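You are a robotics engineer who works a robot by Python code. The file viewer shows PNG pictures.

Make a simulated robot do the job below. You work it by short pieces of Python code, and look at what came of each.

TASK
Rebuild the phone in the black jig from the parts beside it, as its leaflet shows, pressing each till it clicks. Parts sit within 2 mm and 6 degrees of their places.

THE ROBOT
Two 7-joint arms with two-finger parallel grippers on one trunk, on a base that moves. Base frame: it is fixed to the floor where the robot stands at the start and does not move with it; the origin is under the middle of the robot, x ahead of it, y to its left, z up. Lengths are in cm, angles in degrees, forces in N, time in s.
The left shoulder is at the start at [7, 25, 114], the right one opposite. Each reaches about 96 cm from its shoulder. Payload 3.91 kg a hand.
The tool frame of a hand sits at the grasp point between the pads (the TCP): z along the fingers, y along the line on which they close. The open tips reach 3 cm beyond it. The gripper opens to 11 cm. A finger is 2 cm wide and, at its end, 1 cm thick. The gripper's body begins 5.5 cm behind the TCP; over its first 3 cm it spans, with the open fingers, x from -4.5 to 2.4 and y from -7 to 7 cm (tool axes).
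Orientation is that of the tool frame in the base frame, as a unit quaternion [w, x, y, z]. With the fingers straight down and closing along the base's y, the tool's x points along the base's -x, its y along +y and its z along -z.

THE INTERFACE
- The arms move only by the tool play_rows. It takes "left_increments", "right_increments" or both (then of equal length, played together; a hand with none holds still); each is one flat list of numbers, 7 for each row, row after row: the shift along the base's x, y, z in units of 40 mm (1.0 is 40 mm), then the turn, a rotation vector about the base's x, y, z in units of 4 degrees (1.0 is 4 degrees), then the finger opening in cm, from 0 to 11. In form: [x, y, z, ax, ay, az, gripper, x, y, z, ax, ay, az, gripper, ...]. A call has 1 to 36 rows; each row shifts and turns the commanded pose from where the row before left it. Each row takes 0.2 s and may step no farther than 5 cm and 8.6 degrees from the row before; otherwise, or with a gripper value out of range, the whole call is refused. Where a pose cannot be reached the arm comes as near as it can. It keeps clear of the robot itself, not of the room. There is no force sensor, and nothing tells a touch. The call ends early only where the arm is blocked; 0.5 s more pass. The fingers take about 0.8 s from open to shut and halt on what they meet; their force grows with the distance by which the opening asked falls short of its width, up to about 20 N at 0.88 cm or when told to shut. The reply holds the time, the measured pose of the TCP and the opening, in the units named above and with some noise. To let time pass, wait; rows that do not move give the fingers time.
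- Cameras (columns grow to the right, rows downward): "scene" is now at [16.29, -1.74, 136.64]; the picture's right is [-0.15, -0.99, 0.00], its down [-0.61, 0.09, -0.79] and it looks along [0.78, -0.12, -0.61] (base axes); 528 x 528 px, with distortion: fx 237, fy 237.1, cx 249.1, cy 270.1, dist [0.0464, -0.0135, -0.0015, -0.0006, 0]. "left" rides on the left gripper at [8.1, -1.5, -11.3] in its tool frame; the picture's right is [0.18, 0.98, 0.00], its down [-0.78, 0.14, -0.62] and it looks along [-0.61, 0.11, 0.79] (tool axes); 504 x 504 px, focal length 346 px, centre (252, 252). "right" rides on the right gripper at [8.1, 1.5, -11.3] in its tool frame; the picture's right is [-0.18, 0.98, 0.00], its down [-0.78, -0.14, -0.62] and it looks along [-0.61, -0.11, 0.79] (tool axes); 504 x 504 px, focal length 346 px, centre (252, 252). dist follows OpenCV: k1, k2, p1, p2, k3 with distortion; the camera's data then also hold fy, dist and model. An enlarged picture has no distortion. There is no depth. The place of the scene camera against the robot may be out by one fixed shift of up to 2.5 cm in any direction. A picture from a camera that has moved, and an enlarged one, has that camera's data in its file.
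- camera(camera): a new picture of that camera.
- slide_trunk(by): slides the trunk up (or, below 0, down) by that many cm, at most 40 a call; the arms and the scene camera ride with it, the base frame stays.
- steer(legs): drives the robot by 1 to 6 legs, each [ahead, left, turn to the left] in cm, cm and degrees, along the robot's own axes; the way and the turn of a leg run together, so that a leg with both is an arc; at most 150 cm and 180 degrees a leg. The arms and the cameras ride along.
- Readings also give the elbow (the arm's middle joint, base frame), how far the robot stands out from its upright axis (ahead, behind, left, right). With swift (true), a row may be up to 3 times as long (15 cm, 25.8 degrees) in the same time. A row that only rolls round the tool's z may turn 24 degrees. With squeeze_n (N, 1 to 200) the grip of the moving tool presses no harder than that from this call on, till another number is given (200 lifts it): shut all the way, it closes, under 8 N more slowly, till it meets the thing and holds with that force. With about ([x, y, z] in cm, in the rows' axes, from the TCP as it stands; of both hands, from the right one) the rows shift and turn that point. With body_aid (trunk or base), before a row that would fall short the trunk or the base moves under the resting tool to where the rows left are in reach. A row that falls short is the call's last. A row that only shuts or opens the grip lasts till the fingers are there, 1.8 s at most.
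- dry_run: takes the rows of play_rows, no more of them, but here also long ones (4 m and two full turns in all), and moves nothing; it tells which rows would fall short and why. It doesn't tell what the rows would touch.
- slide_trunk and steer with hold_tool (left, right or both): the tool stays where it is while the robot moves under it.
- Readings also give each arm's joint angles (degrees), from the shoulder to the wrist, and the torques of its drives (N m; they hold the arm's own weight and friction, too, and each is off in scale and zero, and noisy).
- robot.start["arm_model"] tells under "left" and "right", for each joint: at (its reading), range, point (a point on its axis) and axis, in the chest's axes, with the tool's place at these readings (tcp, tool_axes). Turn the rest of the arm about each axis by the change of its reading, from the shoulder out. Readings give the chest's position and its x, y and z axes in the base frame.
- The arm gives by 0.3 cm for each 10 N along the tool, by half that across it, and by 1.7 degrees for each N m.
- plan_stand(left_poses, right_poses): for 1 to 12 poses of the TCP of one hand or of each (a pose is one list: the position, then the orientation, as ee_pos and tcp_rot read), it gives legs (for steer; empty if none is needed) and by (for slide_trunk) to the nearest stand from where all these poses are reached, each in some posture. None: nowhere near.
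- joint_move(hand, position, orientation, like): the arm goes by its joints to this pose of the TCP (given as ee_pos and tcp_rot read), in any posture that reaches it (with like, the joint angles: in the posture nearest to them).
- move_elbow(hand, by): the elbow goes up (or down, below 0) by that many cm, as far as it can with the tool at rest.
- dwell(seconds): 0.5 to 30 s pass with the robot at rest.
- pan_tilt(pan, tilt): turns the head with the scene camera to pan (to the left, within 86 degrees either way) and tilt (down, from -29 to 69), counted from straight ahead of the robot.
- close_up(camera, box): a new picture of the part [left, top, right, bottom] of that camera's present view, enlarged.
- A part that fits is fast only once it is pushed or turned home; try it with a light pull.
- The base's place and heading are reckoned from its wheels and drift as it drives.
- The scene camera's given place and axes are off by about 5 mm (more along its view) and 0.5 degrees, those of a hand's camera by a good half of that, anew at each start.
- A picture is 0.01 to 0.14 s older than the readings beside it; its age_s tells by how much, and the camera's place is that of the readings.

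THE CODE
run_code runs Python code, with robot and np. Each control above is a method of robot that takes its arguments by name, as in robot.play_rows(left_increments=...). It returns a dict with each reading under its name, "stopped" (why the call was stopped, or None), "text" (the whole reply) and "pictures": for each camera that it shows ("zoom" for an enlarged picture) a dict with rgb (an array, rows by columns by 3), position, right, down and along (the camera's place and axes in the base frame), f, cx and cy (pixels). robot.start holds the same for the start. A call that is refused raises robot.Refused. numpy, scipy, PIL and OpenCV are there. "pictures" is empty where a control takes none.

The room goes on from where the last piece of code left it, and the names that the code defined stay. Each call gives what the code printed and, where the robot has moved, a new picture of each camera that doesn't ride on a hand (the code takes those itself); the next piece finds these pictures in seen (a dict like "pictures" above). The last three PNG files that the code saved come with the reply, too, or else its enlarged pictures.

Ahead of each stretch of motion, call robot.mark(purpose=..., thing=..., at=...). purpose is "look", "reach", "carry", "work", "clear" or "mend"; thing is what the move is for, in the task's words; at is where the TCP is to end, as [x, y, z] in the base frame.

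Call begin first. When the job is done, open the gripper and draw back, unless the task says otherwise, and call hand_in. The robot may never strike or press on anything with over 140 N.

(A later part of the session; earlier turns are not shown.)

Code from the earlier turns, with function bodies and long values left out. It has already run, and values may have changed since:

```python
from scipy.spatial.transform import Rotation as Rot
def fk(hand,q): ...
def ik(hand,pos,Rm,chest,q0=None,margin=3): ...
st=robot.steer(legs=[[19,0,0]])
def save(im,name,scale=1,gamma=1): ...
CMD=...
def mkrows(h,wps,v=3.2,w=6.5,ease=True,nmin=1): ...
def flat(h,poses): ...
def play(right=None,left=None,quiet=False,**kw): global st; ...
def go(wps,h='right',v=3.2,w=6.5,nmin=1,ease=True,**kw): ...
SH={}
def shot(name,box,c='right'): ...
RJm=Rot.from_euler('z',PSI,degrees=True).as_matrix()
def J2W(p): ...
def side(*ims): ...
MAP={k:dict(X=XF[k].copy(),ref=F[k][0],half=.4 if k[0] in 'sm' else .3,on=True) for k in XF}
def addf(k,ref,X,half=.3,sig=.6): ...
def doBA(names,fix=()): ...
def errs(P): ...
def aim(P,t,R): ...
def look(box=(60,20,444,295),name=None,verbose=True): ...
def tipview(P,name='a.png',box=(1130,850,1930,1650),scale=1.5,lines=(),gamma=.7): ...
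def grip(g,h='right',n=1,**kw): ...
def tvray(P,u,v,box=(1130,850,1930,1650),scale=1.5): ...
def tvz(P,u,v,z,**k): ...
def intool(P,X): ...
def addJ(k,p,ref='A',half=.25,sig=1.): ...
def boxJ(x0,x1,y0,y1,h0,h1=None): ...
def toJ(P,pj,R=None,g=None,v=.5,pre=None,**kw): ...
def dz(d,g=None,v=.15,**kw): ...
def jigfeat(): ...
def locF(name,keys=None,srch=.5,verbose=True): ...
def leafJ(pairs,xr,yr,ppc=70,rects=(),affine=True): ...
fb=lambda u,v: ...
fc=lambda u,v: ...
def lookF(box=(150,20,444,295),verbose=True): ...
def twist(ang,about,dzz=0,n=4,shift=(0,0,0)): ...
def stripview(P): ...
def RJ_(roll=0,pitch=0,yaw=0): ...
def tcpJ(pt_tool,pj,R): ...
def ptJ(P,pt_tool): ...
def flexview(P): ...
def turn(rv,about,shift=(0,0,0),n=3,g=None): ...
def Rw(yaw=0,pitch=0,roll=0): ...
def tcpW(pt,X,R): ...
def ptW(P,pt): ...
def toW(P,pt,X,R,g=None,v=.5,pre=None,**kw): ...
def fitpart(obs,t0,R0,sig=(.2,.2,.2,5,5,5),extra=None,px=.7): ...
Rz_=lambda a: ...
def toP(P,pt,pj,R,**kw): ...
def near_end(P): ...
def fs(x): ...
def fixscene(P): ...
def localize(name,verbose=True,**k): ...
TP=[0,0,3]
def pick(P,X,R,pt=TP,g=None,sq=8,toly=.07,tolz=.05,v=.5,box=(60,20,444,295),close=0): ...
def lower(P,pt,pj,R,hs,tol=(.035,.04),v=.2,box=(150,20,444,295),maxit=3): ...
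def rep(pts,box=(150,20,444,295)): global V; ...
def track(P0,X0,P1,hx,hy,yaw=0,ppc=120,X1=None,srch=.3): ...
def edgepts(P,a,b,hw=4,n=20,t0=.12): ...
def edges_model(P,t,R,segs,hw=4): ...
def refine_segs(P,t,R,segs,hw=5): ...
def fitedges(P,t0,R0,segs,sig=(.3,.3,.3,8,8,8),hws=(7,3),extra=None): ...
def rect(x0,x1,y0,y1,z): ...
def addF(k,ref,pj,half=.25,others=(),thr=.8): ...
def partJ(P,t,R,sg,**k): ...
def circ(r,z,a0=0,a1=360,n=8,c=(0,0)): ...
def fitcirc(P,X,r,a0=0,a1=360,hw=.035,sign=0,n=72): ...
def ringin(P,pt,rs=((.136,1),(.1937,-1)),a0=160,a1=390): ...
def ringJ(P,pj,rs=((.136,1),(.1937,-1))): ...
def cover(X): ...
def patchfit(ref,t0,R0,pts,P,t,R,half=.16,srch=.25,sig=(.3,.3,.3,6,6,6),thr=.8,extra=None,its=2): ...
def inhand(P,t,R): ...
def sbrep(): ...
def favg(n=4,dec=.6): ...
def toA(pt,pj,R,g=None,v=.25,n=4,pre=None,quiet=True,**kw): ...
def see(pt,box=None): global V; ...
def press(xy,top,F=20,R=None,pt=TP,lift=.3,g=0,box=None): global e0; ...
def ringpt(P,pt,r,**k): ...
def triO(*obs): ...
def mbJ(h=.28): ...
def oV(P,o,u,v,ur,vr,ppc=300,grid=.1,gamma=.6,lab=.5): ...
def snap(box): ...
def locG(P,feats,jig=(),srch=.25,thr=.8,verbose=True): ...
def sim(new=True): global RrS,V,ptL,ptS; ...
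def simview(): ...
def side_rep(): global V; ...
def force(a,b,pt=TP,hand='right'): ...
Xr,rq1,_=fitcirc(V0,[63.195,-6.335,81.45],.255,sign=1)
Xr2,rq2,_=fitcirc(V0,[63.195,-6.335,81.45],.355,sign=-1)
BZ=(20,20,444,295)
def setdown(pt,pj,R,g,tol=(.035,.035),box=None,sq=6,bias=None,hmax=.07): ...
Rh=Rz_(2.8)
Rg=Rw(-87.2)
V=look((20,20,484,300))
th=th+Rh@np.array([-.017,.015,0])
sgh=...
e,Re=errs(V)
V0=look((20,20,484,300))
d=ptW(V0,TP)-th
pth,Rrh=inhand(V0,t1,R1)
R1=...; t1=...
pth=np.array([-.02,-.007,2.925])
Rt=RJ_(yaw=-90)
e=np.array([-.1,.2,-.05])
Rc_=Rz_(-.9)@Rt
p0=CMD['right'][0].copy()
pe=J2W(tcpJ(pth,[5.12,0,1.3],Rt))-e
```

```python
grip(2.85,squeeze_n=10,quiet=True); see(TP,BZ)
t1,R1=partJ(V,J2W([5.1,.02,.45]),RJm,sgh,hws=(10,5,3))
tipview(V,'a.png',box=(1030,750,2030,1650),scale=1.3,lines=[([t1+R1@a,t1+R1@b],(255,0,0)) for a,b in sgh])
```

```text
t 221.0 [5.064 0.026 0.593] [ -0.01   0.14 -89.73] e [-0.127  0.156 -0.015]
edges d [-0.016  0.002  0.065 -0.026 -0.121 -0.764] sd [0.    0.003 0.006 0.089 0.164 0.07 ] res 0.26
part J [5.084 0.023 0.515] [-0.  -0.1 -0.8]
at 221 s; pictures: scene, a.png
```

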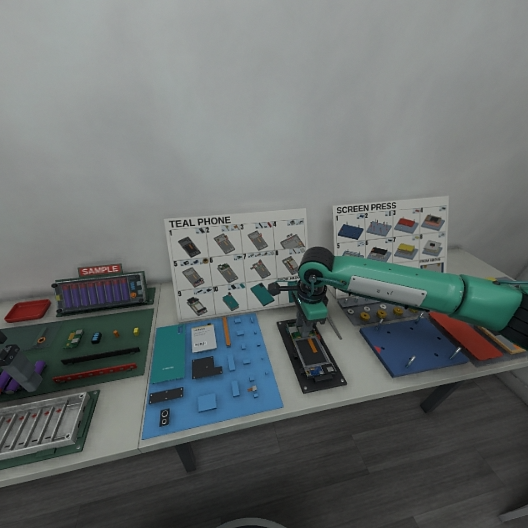

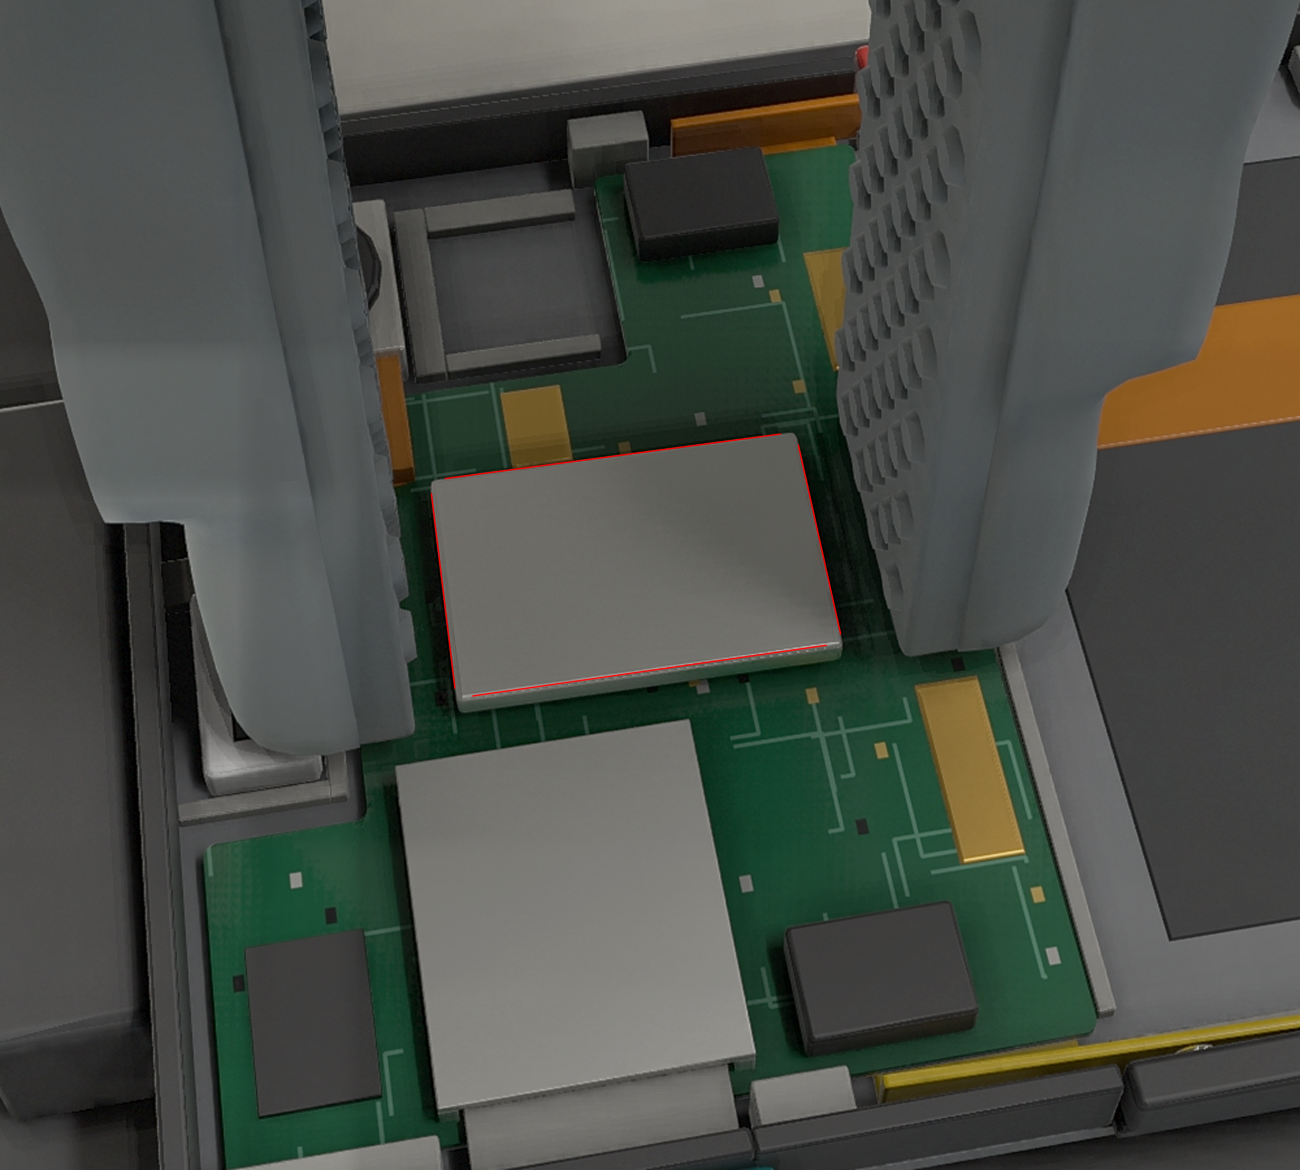

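```python
import inspect
robot.mark(purpose='work',thing='shield',at=[float(x) for x in J2W([5.1,-.08,3.4])])
press([5.1,-.08],.515,22,R=Rt,lift=.3,box=BZ)
```

```text
223.2 F 16.4 [ 5.072 -0.087  0.461] [  0.05   0.11 -90.29] [15.11, 1.73, 6.14, 2.17, -0.03, -0.58, -0.02]
at 223 s; pictures: scene, 3659_zoom.png, 3660_zoom.png, 3661_zoom.png
```

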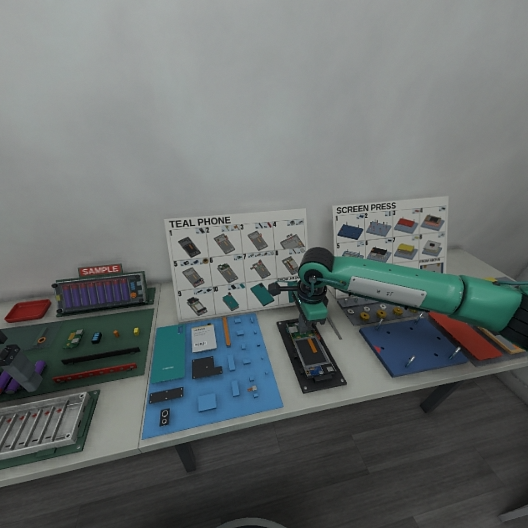

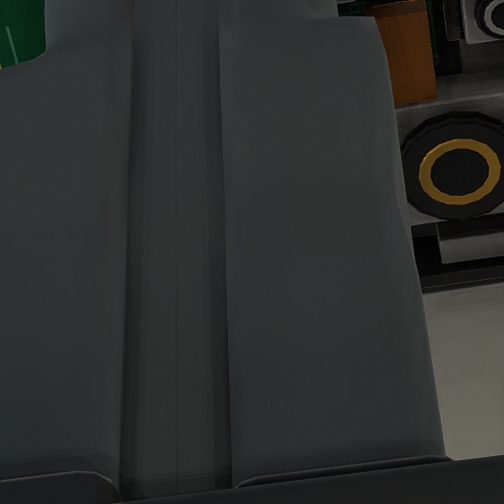

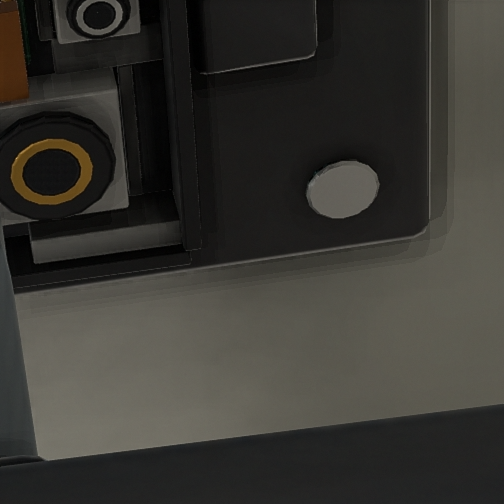

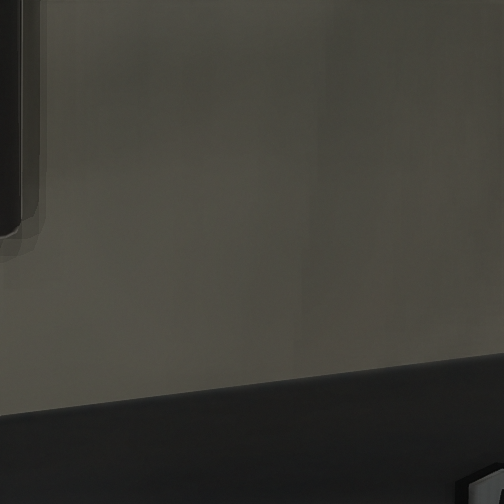

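```python
dz(-.22,v=.28,quiet=True); rep([TP],BZ); oV if False else None
save(V['rgb'] if 'rgb' in V else V['img'],'a.png') if False else None
print(V.keys())
```

```text
223.7 F 23.3 [ 5.076 -0.087  0.448] [  0.09   0.14 -90.23] [13.78, 2.88, 4.54, 0.49, -0.35, -0.55, -0.04]
dict_keys(['rgb', 'position', 'right', 'down', 'along', 'f', 'cx', 'cy', 'cam', 'tcp', 'w', 'cmd', 'name', 'prior', 'T'])
at 224 s; pictures: scene, 3685_zoom.png, 3686_zoom.png, 3687_zoom.png
```

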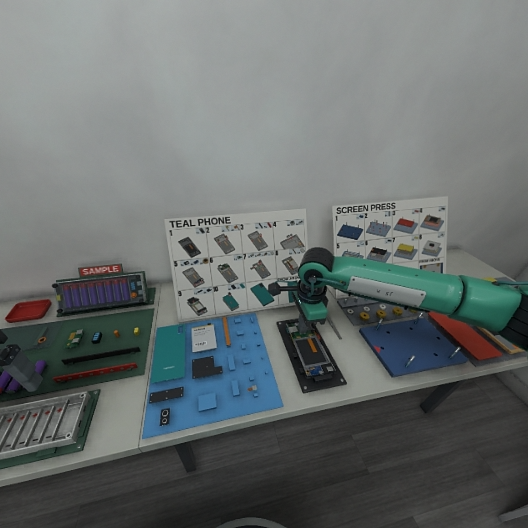

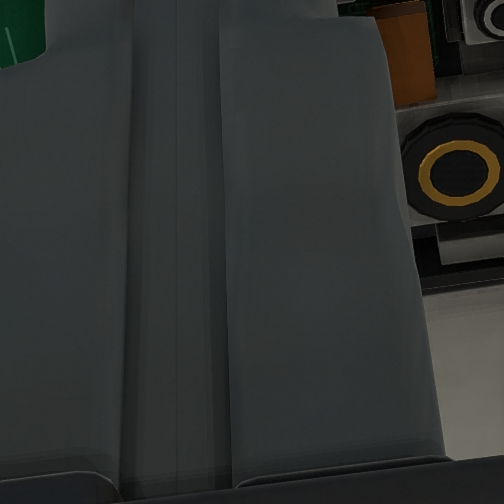

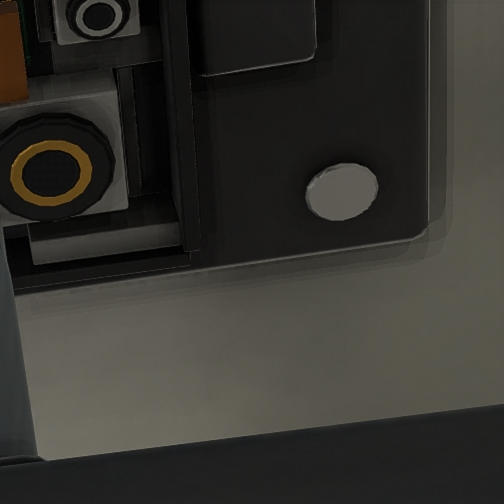

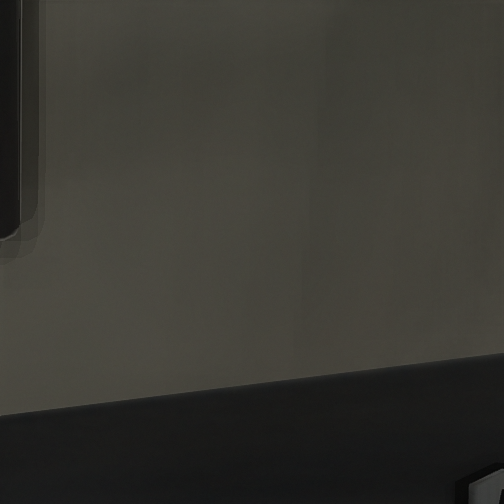

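```python
robot.mark(purpose='clear',thing='shield',at=[float(x) for x in J2W([5.1,-.08,6.4])])
p0=CMD['right'][0]
go([(p0+[0,0,1.3],None,0),(p0+[0,0,3.2],None,3.2)],v=1.2,quiet=True,squeeze_n=20)
V=lookF((20,20,444,295),verbose=True); Vs2=V
print(ptJ(V,TP))
t1,R1_=partJ(V,J2W([5.08,.02,.35]),RJm,sgh,hws=(10,5,3))
print(ringJ(V,[6.96,-2.6,.58],((rq1,1),(rq2,-1))))
print(V['rgb'].shape)
save(V['rgb'],'a.png',scale=1800/V['rgb'].shape[1],gamma=.7)
```

```text
v169 frame: n 20 res 0.8 J [ 5.091 -0.095  5.923] rpy [ -0.19  -0.07 -90.27] d prior [-0.04  0.06 -0.08 -0.   -0.18  0.72]
[ 5.081 -0.098  2.923]
edges d [ 0.035 -0.004  0.034 -0.455  0.053 -0.748] sd [0.001 0.004 0.008 0.097 0.204 0.08 ] res 0.08
part J [5.114 0.014 0.384] [-0.5  0.1 -0.7]
ring [ 6.95  -2.595  0.58 ] [ 6.957 -2.766  0.313] 0.0138
ring [ 6.966 -2.573  0.58 ] [ 6.962 -2.473  0.736] 0.0114
None
(1650, 2544, 3)
at 225 s; pictures: scene, a.png
```

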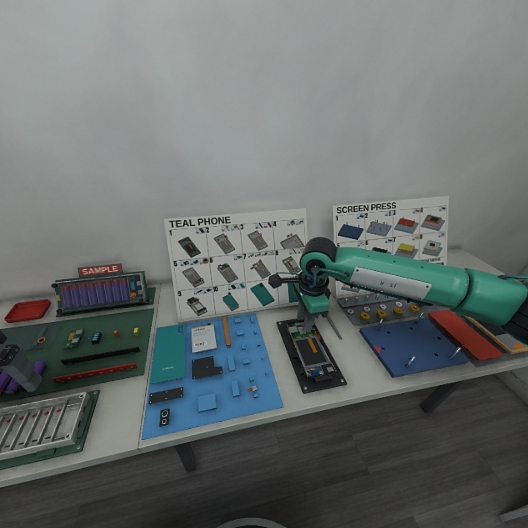

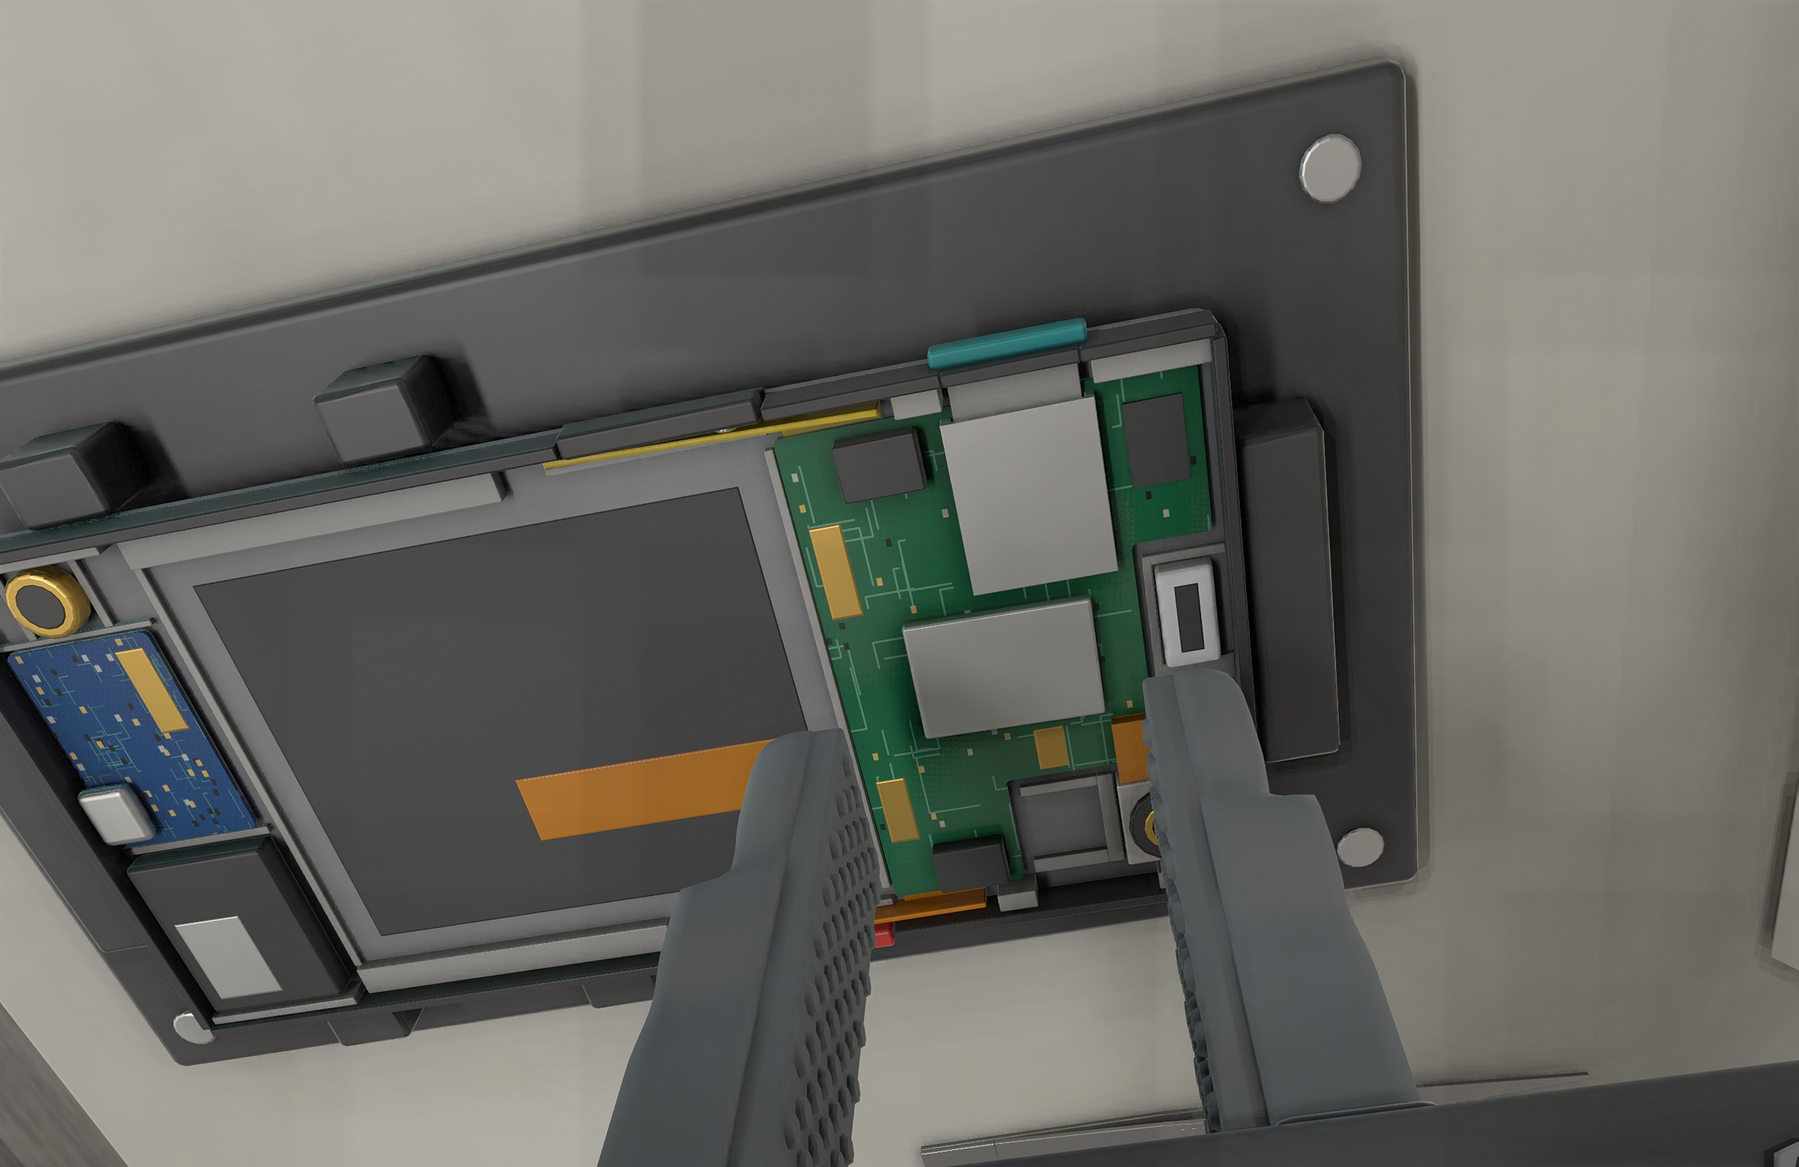

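```python
print(rq1,rq2)
for n in ['v166','v167','v168']:
    print(n); 
    try: ringJ(SH[n],[6.96,-2.6,.58],((rq1,1),(rq2,-1)))
    except Exception as e: print(e)
print([ (k, np.round(SH[k]['tcp'][0],1).tolist()) for k in list(SH)[-60:] if 'tcp' in SH[k]])
save(Vs2['rgb'][:10,:10],'a.png')
```

```text
0.25507521093484775 0.3564502650083049
v166
ring [ 6.935 -2.605  0.58 ] [ 6.951 -2.912  0.169] 0.0131
ring [ 6.987 -2.613  0.58 ] [ 6.993 -2.723  0.433] 0.0104
v167
ring [ 6.965 -2.556  0.58 ] [ 6.967 -2.589  0.536] 0.0012
ring [ 6.965 -2.554  0.58 ] [ 6.967 -2.586  0.537] 0.0018
v168
ring [ 6.966 -2.557  0.58 ] [ 6.968 -2.591  0.534] 0.0012
ring [ 6.966 -2.555  0.58 ] [ 6.967 -2.588  0.535] 0.0018
[('v110', [62.3, -24.8, 85.4]), ('v111', [62.3, -24.7, 85.4]), ('v112', [62.3, -24.7, 85.2]), ('v113', [64.6, -10.2, 85.4]), ('v114', [64.7, -10.1, 84.2]), ('v115', [64.6, -10.1, 84.3]), ('v116', [62.6, -19.7, 86.0]), ('v117', [62.6, -19.6, 85.5]), ('v118', [62.6, -19.6, 85.5]), ('v119', [62.4, -19.7, 85.6]), ('v120', [62.0, -18.6, 85.2]), ('v121', [62.1, -18.6, 87.2]), ('v122', [60.5, 5.4, 86.4]), ('v123', [60.6, 5.3, 84.2]), ('v124', [60.6, 5.3, 84.1]), ('v125', [74.7, -20.8, 86.1]), ('v126', [74.6, -20.7, 85.6]), ('v127', [74.7, -20.7, 85.4]), ('v128', [74.6, -20.7, 85.5]), ('v129', [74.6, -20.8, 85.4]), ('v130', [74.5, -20.7, 85.2]), ('v131', [74.5, -20.6, 85.3]), ('v132', [74.0, -22.3, 84.9]), ('v133', [74.1, -20.6, 87.5]), ('v134', [67.5, -3.8, 85.4]), ('v135', [67.5, -3.8, 84.0]), ('v136', [67.5, -3.8, 84.0]), ('v137', [74.1, -14.4, 85.0]), ('v138', [74.1, -14.4, 85.0]), ('v139', [74.2, -14.8, 84.9]), ('v140', [74.2, -14.8, 84.9]), ('v141', [74.2, -15.1, 85.1]), ('v142', [74.2, -15.7, 84.9]), ('v143', [74.3, -17.0, 85.0]), ('v144', [74.4, -16.4, 84.8]), ('v145', [74.4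, -17.1, 84.8]), ('v146', [74.4, -17.1, 84.9]), ('v147', [74.3, -17.2, 84.9]), ('v148', [74.4, -16.8, 86.8]), ('v149', [63.2, -6.4, 85.6]), ('v150', [63.1, -6.2, 84.2]), ('v151', [63.2, -6.4, 84.3]), ('v152', [63.3, -6.4, 84.3]), ('v153', [63.2, -6.4, 84.1]), ('v154', [75.9, -24.8, 86.2]), ('v155', [75.7, -24.8, 85.5]), ('v156', [75.7, -24.8, 85.5]), ('v157', [76.0, -24.6, 85.5]), ('v158', [76.0, -24.7, 85.5]), ('v159', [75.8, -24.7, 85.5]), ('v160', [75.7, -24.5, 85.4]), ('v161', [72.1, -5.4, 85.2]), ('v162', [72.1, -5.4, 84.0]), ('v163', [72.1, -5.5, 84.1]), ('v164', [74.1, -22.3, 86.0]), ('v165', [74.0, -22.2, 85.3]), ('v166', [74.0, -22.2, 85.4]), ('v167', [73.8, -22.3, 85.2]), ('v168', [73.9, -22.3, 85.2]), ('v169', [74.0, -22.2, 87.8])]
at 225 s; pictures: a.png
```

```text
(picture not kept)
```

```python
for i,n in enumerate(['v149','v153']):
    P=SH[n]; print(n,P['rgb'].shape); save(P['rgb'],'a%d.png'%i,scale=min(1,1600/P['rgb'].shape[1]),gamma=.8)
print([k for k in SH if not k.startswith('v')])
```

```text
v149 (1680, 2784, 3)
v153 (1650, 1764, 3)
['A', 'B', 'RJ', 'RM', 'C', 'D', 'E', 'Df', 'Af', 'tmp']
at 225 s; pictures: a0.png, a1.png
```

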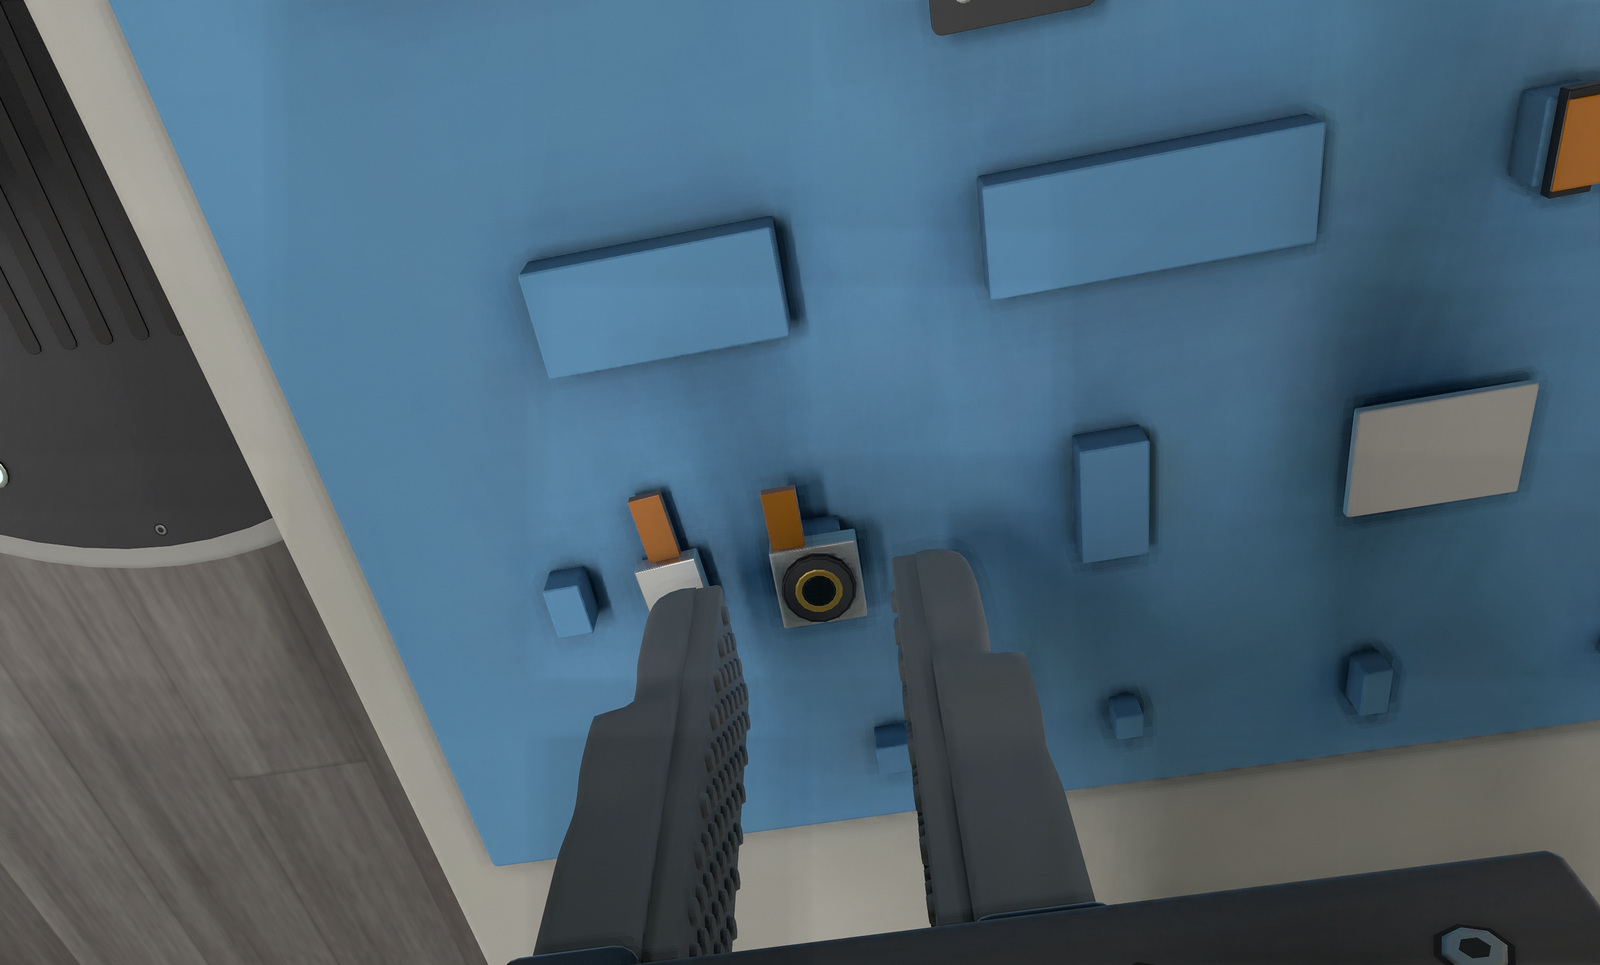

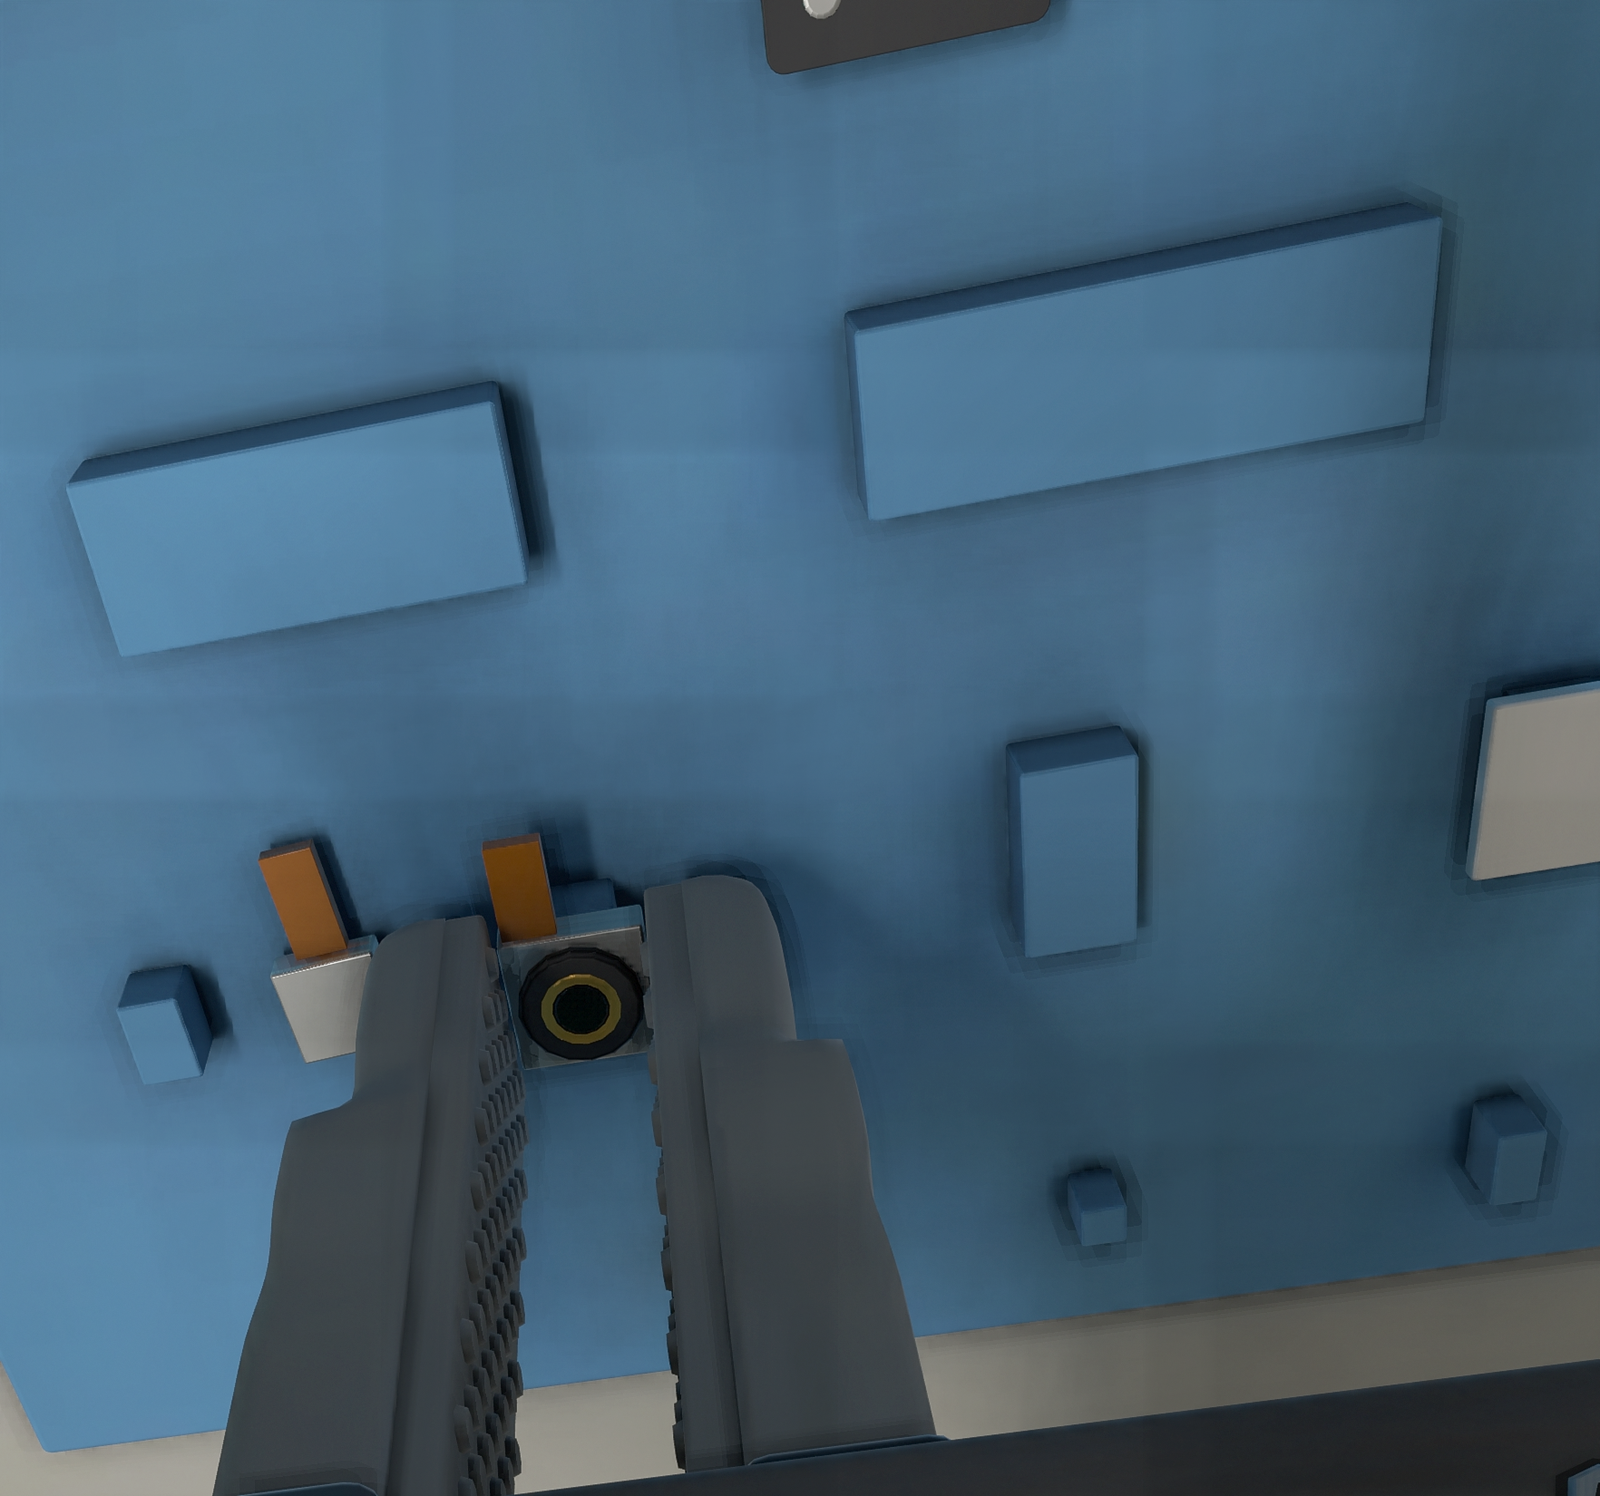

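```python
print(st['left_joints'] if 'left_joints' in st else [k for k in st if k!='text'])
def HO(phi,tilt=0):
    t=np.array([np.sin(np.radians(phi)),0,np.cos(np.radians(phi))]); y=np.array([0,1.,0])
    Rr=np.c_[t,np.cross(y,t),y]; Rl=np.c_[-t,np.cross(-y,-t),-y]
    return Rr,Rl
def rowsto(h,wps,n=12):
    out=[];p,R_,g=CMD[h]
    for q,Q,gg in wps:
        rv=Rot.from_matrix(Q@R_.T).as_rotvec()
        for i in range(1,n+1): out.append((p+(np.array(q)-p)*i/n,Rot.from_rotvec(rv*i/n).as_matrix()@R_,gg))
        p,R_=np.array(q,float),Q
    return out
Rr,Rl=HO(90)
r=robot.dry_run(left_increments=flat('left',rowsto('left',[([60.65,-4.7,83.45],Rw(97),1.2),([60.65,-4.7,90],Rw(97),1.2),([60,0,96],Rl,.4)],n=4)))
print(r['text']); print({k:v for k,v in r.items() if k not in('text',)})
```

```text
['stopped', 'time', 'left_ee_pos', 'left_tcp_rot', 'left_width', 'left_joint angles', 'left_joint torques', 'left_elbow', 'right_ee_pos', 'right_tcp_rot', 'right_width', 'right_joint angles', 'right_joint torques', 'right_elbow', "right joints allow a turn about the tool's z of", 'trunk travel left (down, up)', 'robot x, y, heading', 'stands out', 'chest position', 'chest axes', 'head pan, tilt', 'pictures']
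left hand would fall short: row 4, 5, 9, 10, 11, 12 (row 4: the arm would meet the robot's body; short by 1.5 cm and 3.0 degrees; another posture of the arm reaches the last pose; with body_aid the robot looks for a place from which the rows are in reach)
{'stopped': None, 'left hand would fall short': "row 4, 5, 9, 10, 11, 12 (row 4: the arm would meet the robot's body; short by 1.5 cm and 3.0 degrees; another posture of the arm reaches the last pose; with body_aid the robot looks for a place from which the rows are in reach)", 'pictures': {}}
at 225 s; pictures: scene
```

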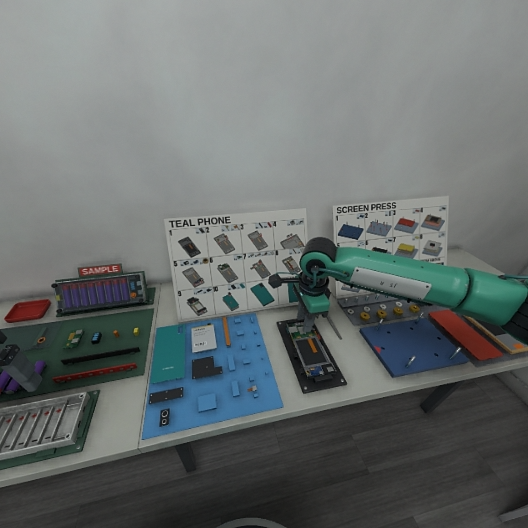

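```python
print(st['left_joint angles'],st['right_joint angles'],st['chest position'],st['chest axes'],st['left_elbow'],st['right_elbow'],st['trunk travel left (down, up)'],st['stands out'])
chest=np.array(st['chest position'])
def track(h,poses,q0=None):
    q=np.array(st[h+'_joint angles'] if q0 is None else q0,float); out=[]
    for p,R_,g in poses:
        q,e=ik(h,p,R_,chest,q); out.append((q,e))
    return out
for phi in (0,45,90,135,-45,-90,-135,180):
    Rr,Rl=HO(phi)
    for yaw in (97,-83):
        Rl_=Rl if yaw>0 else Rl@Rz_(180)
        o=track('left',rowsto('left',[([60.65,-4.7,83.45],Rw(yaw),1.2),([60.65,-4.7,90],Rw(yaw),1.2),([62,0,96],Rl_,.4)],n=8))
        print(phi,'L',yaw,o[7][0].round(),o[-1][0].round(),'maxerr %.2f'%max(e for q,e in o),'elbow',(fk('left',o[-1][0])[2][3]+chest).round())
    o=track('right',rowsto('right',[([62,-6,96],Rr,1.5)],n=12))
    print(phi,'R',o[-1][0].round(),'maxerr %.2f'%max(e for q,e in o),'elbow',(fk('right',o[-1][0])[2][3]+chest).round())
```

```text
[88.3, 78.0, -74.7, 134.5, 99.4, -100.0, 57.2] [73.3, 47.4, -79.7, 108.2, -101.2, 91.6, -32.2] [19.29, -0.07, 114.11] [[1.0, -0.0009, -0.0031], [0.0009, 1.0, -0.0005], [0.0031, 0.0005, 1.0]] [36.39, 63.76, 114.57] [53.52, -53.17, 106.43] [-57.5, 36.5] [60.7, 29.0, 71.2, 60.7]
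0 L 97 [  41.    9.  -61.  109.   46. -112.  169.] [-13.   8. -58. 141. 161.  41. 169.] maxerr 31.05 elbow [18. 29. 75.]
0 L -83 [ 76.  13. -94. 111.  74. -88.  15.] [ 49.  48. -73. 122. 145. -20.  95.] maxerr 0.00 elbow [48. 53. 96.]
0 R [ 28.  49. -47. 123. -50.  36. -73.] maxerr 0.00 elbow [ 40. -54.  91.]
45 L 97 [  41.    9.  -61.  109.   46. -112.  169.] [ 64.  49. -91. 122.   2.  17. 107.] maxerr 7.28 elbow [ 51.  54. 102.]
45 L -83 [ 76.  13. -94. 111.  74. -88.  15.] [ 54.  48. -79. 122. -24.  18. -50.] maxerr 0.00 elbow [49. 54. 98.]
45 R [ 31.  51. -51. 123. -45.  33. -31.] maxerr 0.00 elbow [ 41. -55.  92.]
90 L 97 [  41.    9.  -61.  109.   46. -112.  169.] [ 24.  36. -42. 122. 109. -39.  33.] maxerr 7.28 elbow [41. 47. 84.]
90 L -83 [ 76.  13. -94. 111.  74. -88.  15.] [ 69.  49. -97. 122.  15.  17. -40.] maxerr 0.00 elbow [ 52.  54. 104.]
90 R [ 36.  53. -58. 123. -38.  31.   8.] maxerr 0.00 elbow [ 42. -56.  95.]
135 L 97 [  41.    9.  -61.  109.   46. -112.  169.] [ 13.  22. -26. 122.  96. -57.  84.] maxerr 7.28 elbow [36. 39. 78.]
135 L -83 [ 76.  13. -94. 111.  74. -88.  15.] [  32.   41.  -53.  122.  118.  -31. -108.] maxerr 0.00 elbow [43. 50. 89.]
135 R [ 44.  55. -67. 123. -29.  28.  44.] maxerr 0.00 elbow [ 43. -57.  97.]
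-45 L 97 [  41.    9.  -61.  109.   46. -112.  169.] [ 19.  41. -63. 126. 161.  -9. 169.] maxerr 31.25 elbow [37. 50. 85.]
-45 L -83 [ 76.  13. -94. 111.  74. -88.  15.] [ 39.  45. -61. 122. 127. -26.  65.] maxerr 0.00 elbow [45. 52. 92.]
-45 R [  26.   48.  -44.  123.  -52.   37. -116.] maxerr 0.00 elbow [ 39. -54.  90.]
-90 L 97 [  41.    9.  -61.  109.   46. -112.  169.] [ -6. -20.   3. 109.  82. -93. 169.] maxerr 17.34 elbow [24. 11. 77.]
-90 L -83 [ 76.  13. -94. 111.  74. -88.  15.] [ 32.  41. -53. 122. 118. -31.  27.] maxerr 0.00 elbow [44. 50. 89.]
-90 R [  26.   48.  -44.  123.  -52.   37. -161.] maxerr 0.00 elbow [ 39. -54.  90.]
-135 L 97 [  41.    9.  -61.  109.   46. -112.  169.] [   5.  -20.    3.  122.   74. -103.  169.] maxerr 7.28 elbow [31. 11. 77.]
-135 L -83 [ 76.  13. -94. 111.  74. -88.  15.] [ 29.  40. -49. 122. 115. -33. -16.] maxerr 0.00 elbow [43. 49. 87.]
-135 R [  79.   56. -109.  123. -157.  -27.  -93.] maxerr 0.00 elbow [ 49. -57. 109.]
180 L 97 [  41.    9.  -61.  109.   46. -112.  169.] [  7.   5. -13. 122.  87. -76. 129.] maxerr 7.28 elbow [33. 28. 75.]
180 L -83 [ 76.  13. -94. 111.  74. -88.  15.] [ 30.  40. -50. 122. 115. -33. -61.] maxerr 0.00 elbow [43. 50. 87.]
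180 R [  76.   57. -105.  123. -161.  -26. -134.] maxerr 0.00 elbow [ 49. -57. 108.]
at 225 s; pictures: none, as the robot has not moved
```

```python
def HO(phi):
    t=np.array([np.sin(np.radians(phi)),0,np.cos(np.radians(phi))]); y=np.array([0,1.,0])
    return np.c_[t,np.cross(y,t),y],np.c_[t,np.cross(-y,t),-y]
uS=np.array([-np.sin(np.radians(7)),np.cos(np.radians(7)),0]); pL=np.array([60.89,-6.49,83.475])+1.75*uS; RL=Rw(-83)
HP=np.array([66,-8,95.])
for phi in (90,110,135):
    Rr,Rl=HO(phi); t=Rr[:,0]
    Lh=HP+t*1.75+[0,3.08,0]; Rh=HP-t*.5-[0,2.98,0]
    L=rowsto('left',[(pL+[0,0,3],RL,1.2),(pL,RL,1.2),(pL+[0,0,4],RL,.45),(Lh,Rl,.45),(Lh,Rl,.45),(Lh,Rl,.45)],n=6)
    sb=Rh-[0,10,0]
    R_=rowsto('right',[(sb,Rr,2),(sb,Rr,2),(sb,Rr,2),(Rh-[0,3,0],Rr,2),(Rh-[0,.5,0],Rr,2),(Rh,Rr,1.0)],n=6)
    r=robot.dry_run(left_increments=flat('left',L),right_increments=flat('right',R_)); print(phi,r['text'])
    o=track('left',rowsto('left',[(pL,RL,1.2),(pL+[0,0,4],RL,.45),(Lh,Rl,.45)],n=16)); print(np.array([q for q,e in o[31::2]]).round())
save(Vs2['rgb'][:10,:10],'a.png')
```

```text
90 every row is in reach
[[ 78.  13. -91. 112.  78. -91.  16.]
 [ 79.  17. -91. 118.  69. -84.   9.]
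 [ 78.  22. -92. 123.  58. -75.   2.]
 [ 77.  27. -93. 127.  48. -65.  -6.]
 [ 75.  32. -93. 128.  39. -51. -14.]
 [ 72.  37. -94. 127.  33. -35. -23.]
 [ 72.  39. -95. 123.  28. -17. -30.]
 [ 72.  40. -97. 118.  23.   1. -36.]
 [ 71.  39. -97. 110.  18.  19. -40.]]
110 every row is in reach
[[  78.   13.  -91.  112.   78.  -91.   16.]
 [  78.   18.  -91.  118.   70.  -83.   10.]
 [  77.   23.  -90.  122.   61.  -74.    3.]
 [  74.   28.  -90.  125.   54.  -63.   -4.]
 [  72.   33.  -89.  126.   48.  -50.  -13.]
 [  70.   37.  -90.  125.   45.  -34.  -22.]
 [  71.   39.  -94.  122.   45.  -16.  -32.]
 [  76.   39. -103.  117.   42.    4.  -35.]
 [  78.   37. -106.  110.   36.   22.  -36.]]
135 every row is in reach
[[  78.   13.  -91.  112.   78.  -91.   16.]
 [  77.   18.  -90.  117.   72.  -83.   11.]
 [  75.   23.  -88.  121.   65.  -73.    5.]
 [  72.   29.  -86.  123.   60.  -62.   -2.]
 [  68.   33.  -85.  124.   58.  -50.  -10.]
 [  66.   37.  -85.  123.   59.  -36.  -21.]
 [  67.   39.  -89.  120.   68.  -19.  -37.]
 [  53.   39.  -76.  116.  103.  -19.  -83.]
 [  38.   33.  -58.  110.  120.  -31. -112.]]
at 225 s; pictures: scene, a.png
```

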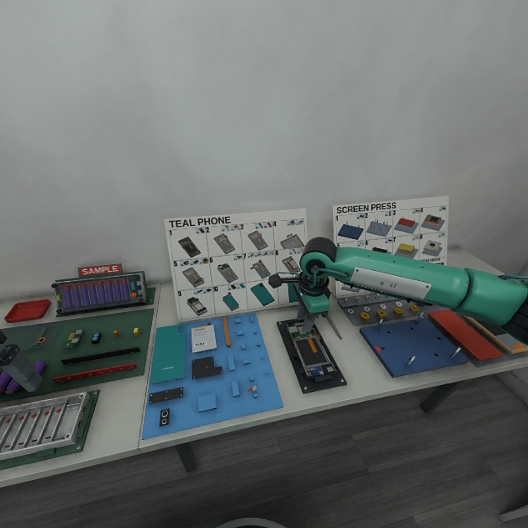

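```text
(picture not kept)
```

```python
HP=np.array([66,-8,98.]); Rr,Rl=HO(90); tH=Rr[:,0]
Lh=HP+tH*1.75+[0,3.08,0]; Rh=HP-tH*.5-[0,2.98,0]; sb=Rh-[0,9,0]
L=mkrows('left',[(pL+[0,3,6],RL,2.2),(pL+[0,0,2.4],RL,1.9)],v=3.0,w=6.5)
p0=CMD['right'][0]
Rq=mkrows('right',[(p0+[-1,0,3],Rot.from_rotvec(Rot.from_matrix(Rr@CMD['right'][1].T).as_rotvec()*.1).as_matrix()@CMD['right'][1],3.0),(sb,Rr,1.9)],v=3.0,w=7.5)
print(len(L),len(Rq))
n=max(len(L),len(Rq))
L=mkrows('left',[(pL+[0,3,6],RL,2.2),(pL+[0,0,2.4],RL,1.9)],v=3.0,w=6.5,nmin=n)
r=robot.dry_run(left_increments=flat('left',L),right_increments=flat('right',Rq+[Rq[-1]]*(len(L)-len(Rq)))); print(r['text'])
if 'every row' in r['text']:
    robot.mark(purpose='reach',thing='small rear camera',at=[float(x) for x in pL])
    play(left=L,right=Rq)
    PL1=shot('L1',[60,20,484,315],'left'); save(PL1['rgb'],'a.png',scale=.7,gamma=.8)
```

```text
16 18
every row is in reach
right t 230.2 cmd [ 65.5  -19.98  98.  ] err [-0.17  0.11 -0.03] rot [-0.08  0.16  0.16] w 1.93
left t 230.2 cmd [60.677 -4.753 85.875] err [-0.087  0.023 -0.065] rot [ 0.16  0.01 -0.19] w 1.9
at 230 s; pictures: scene, a.png
```

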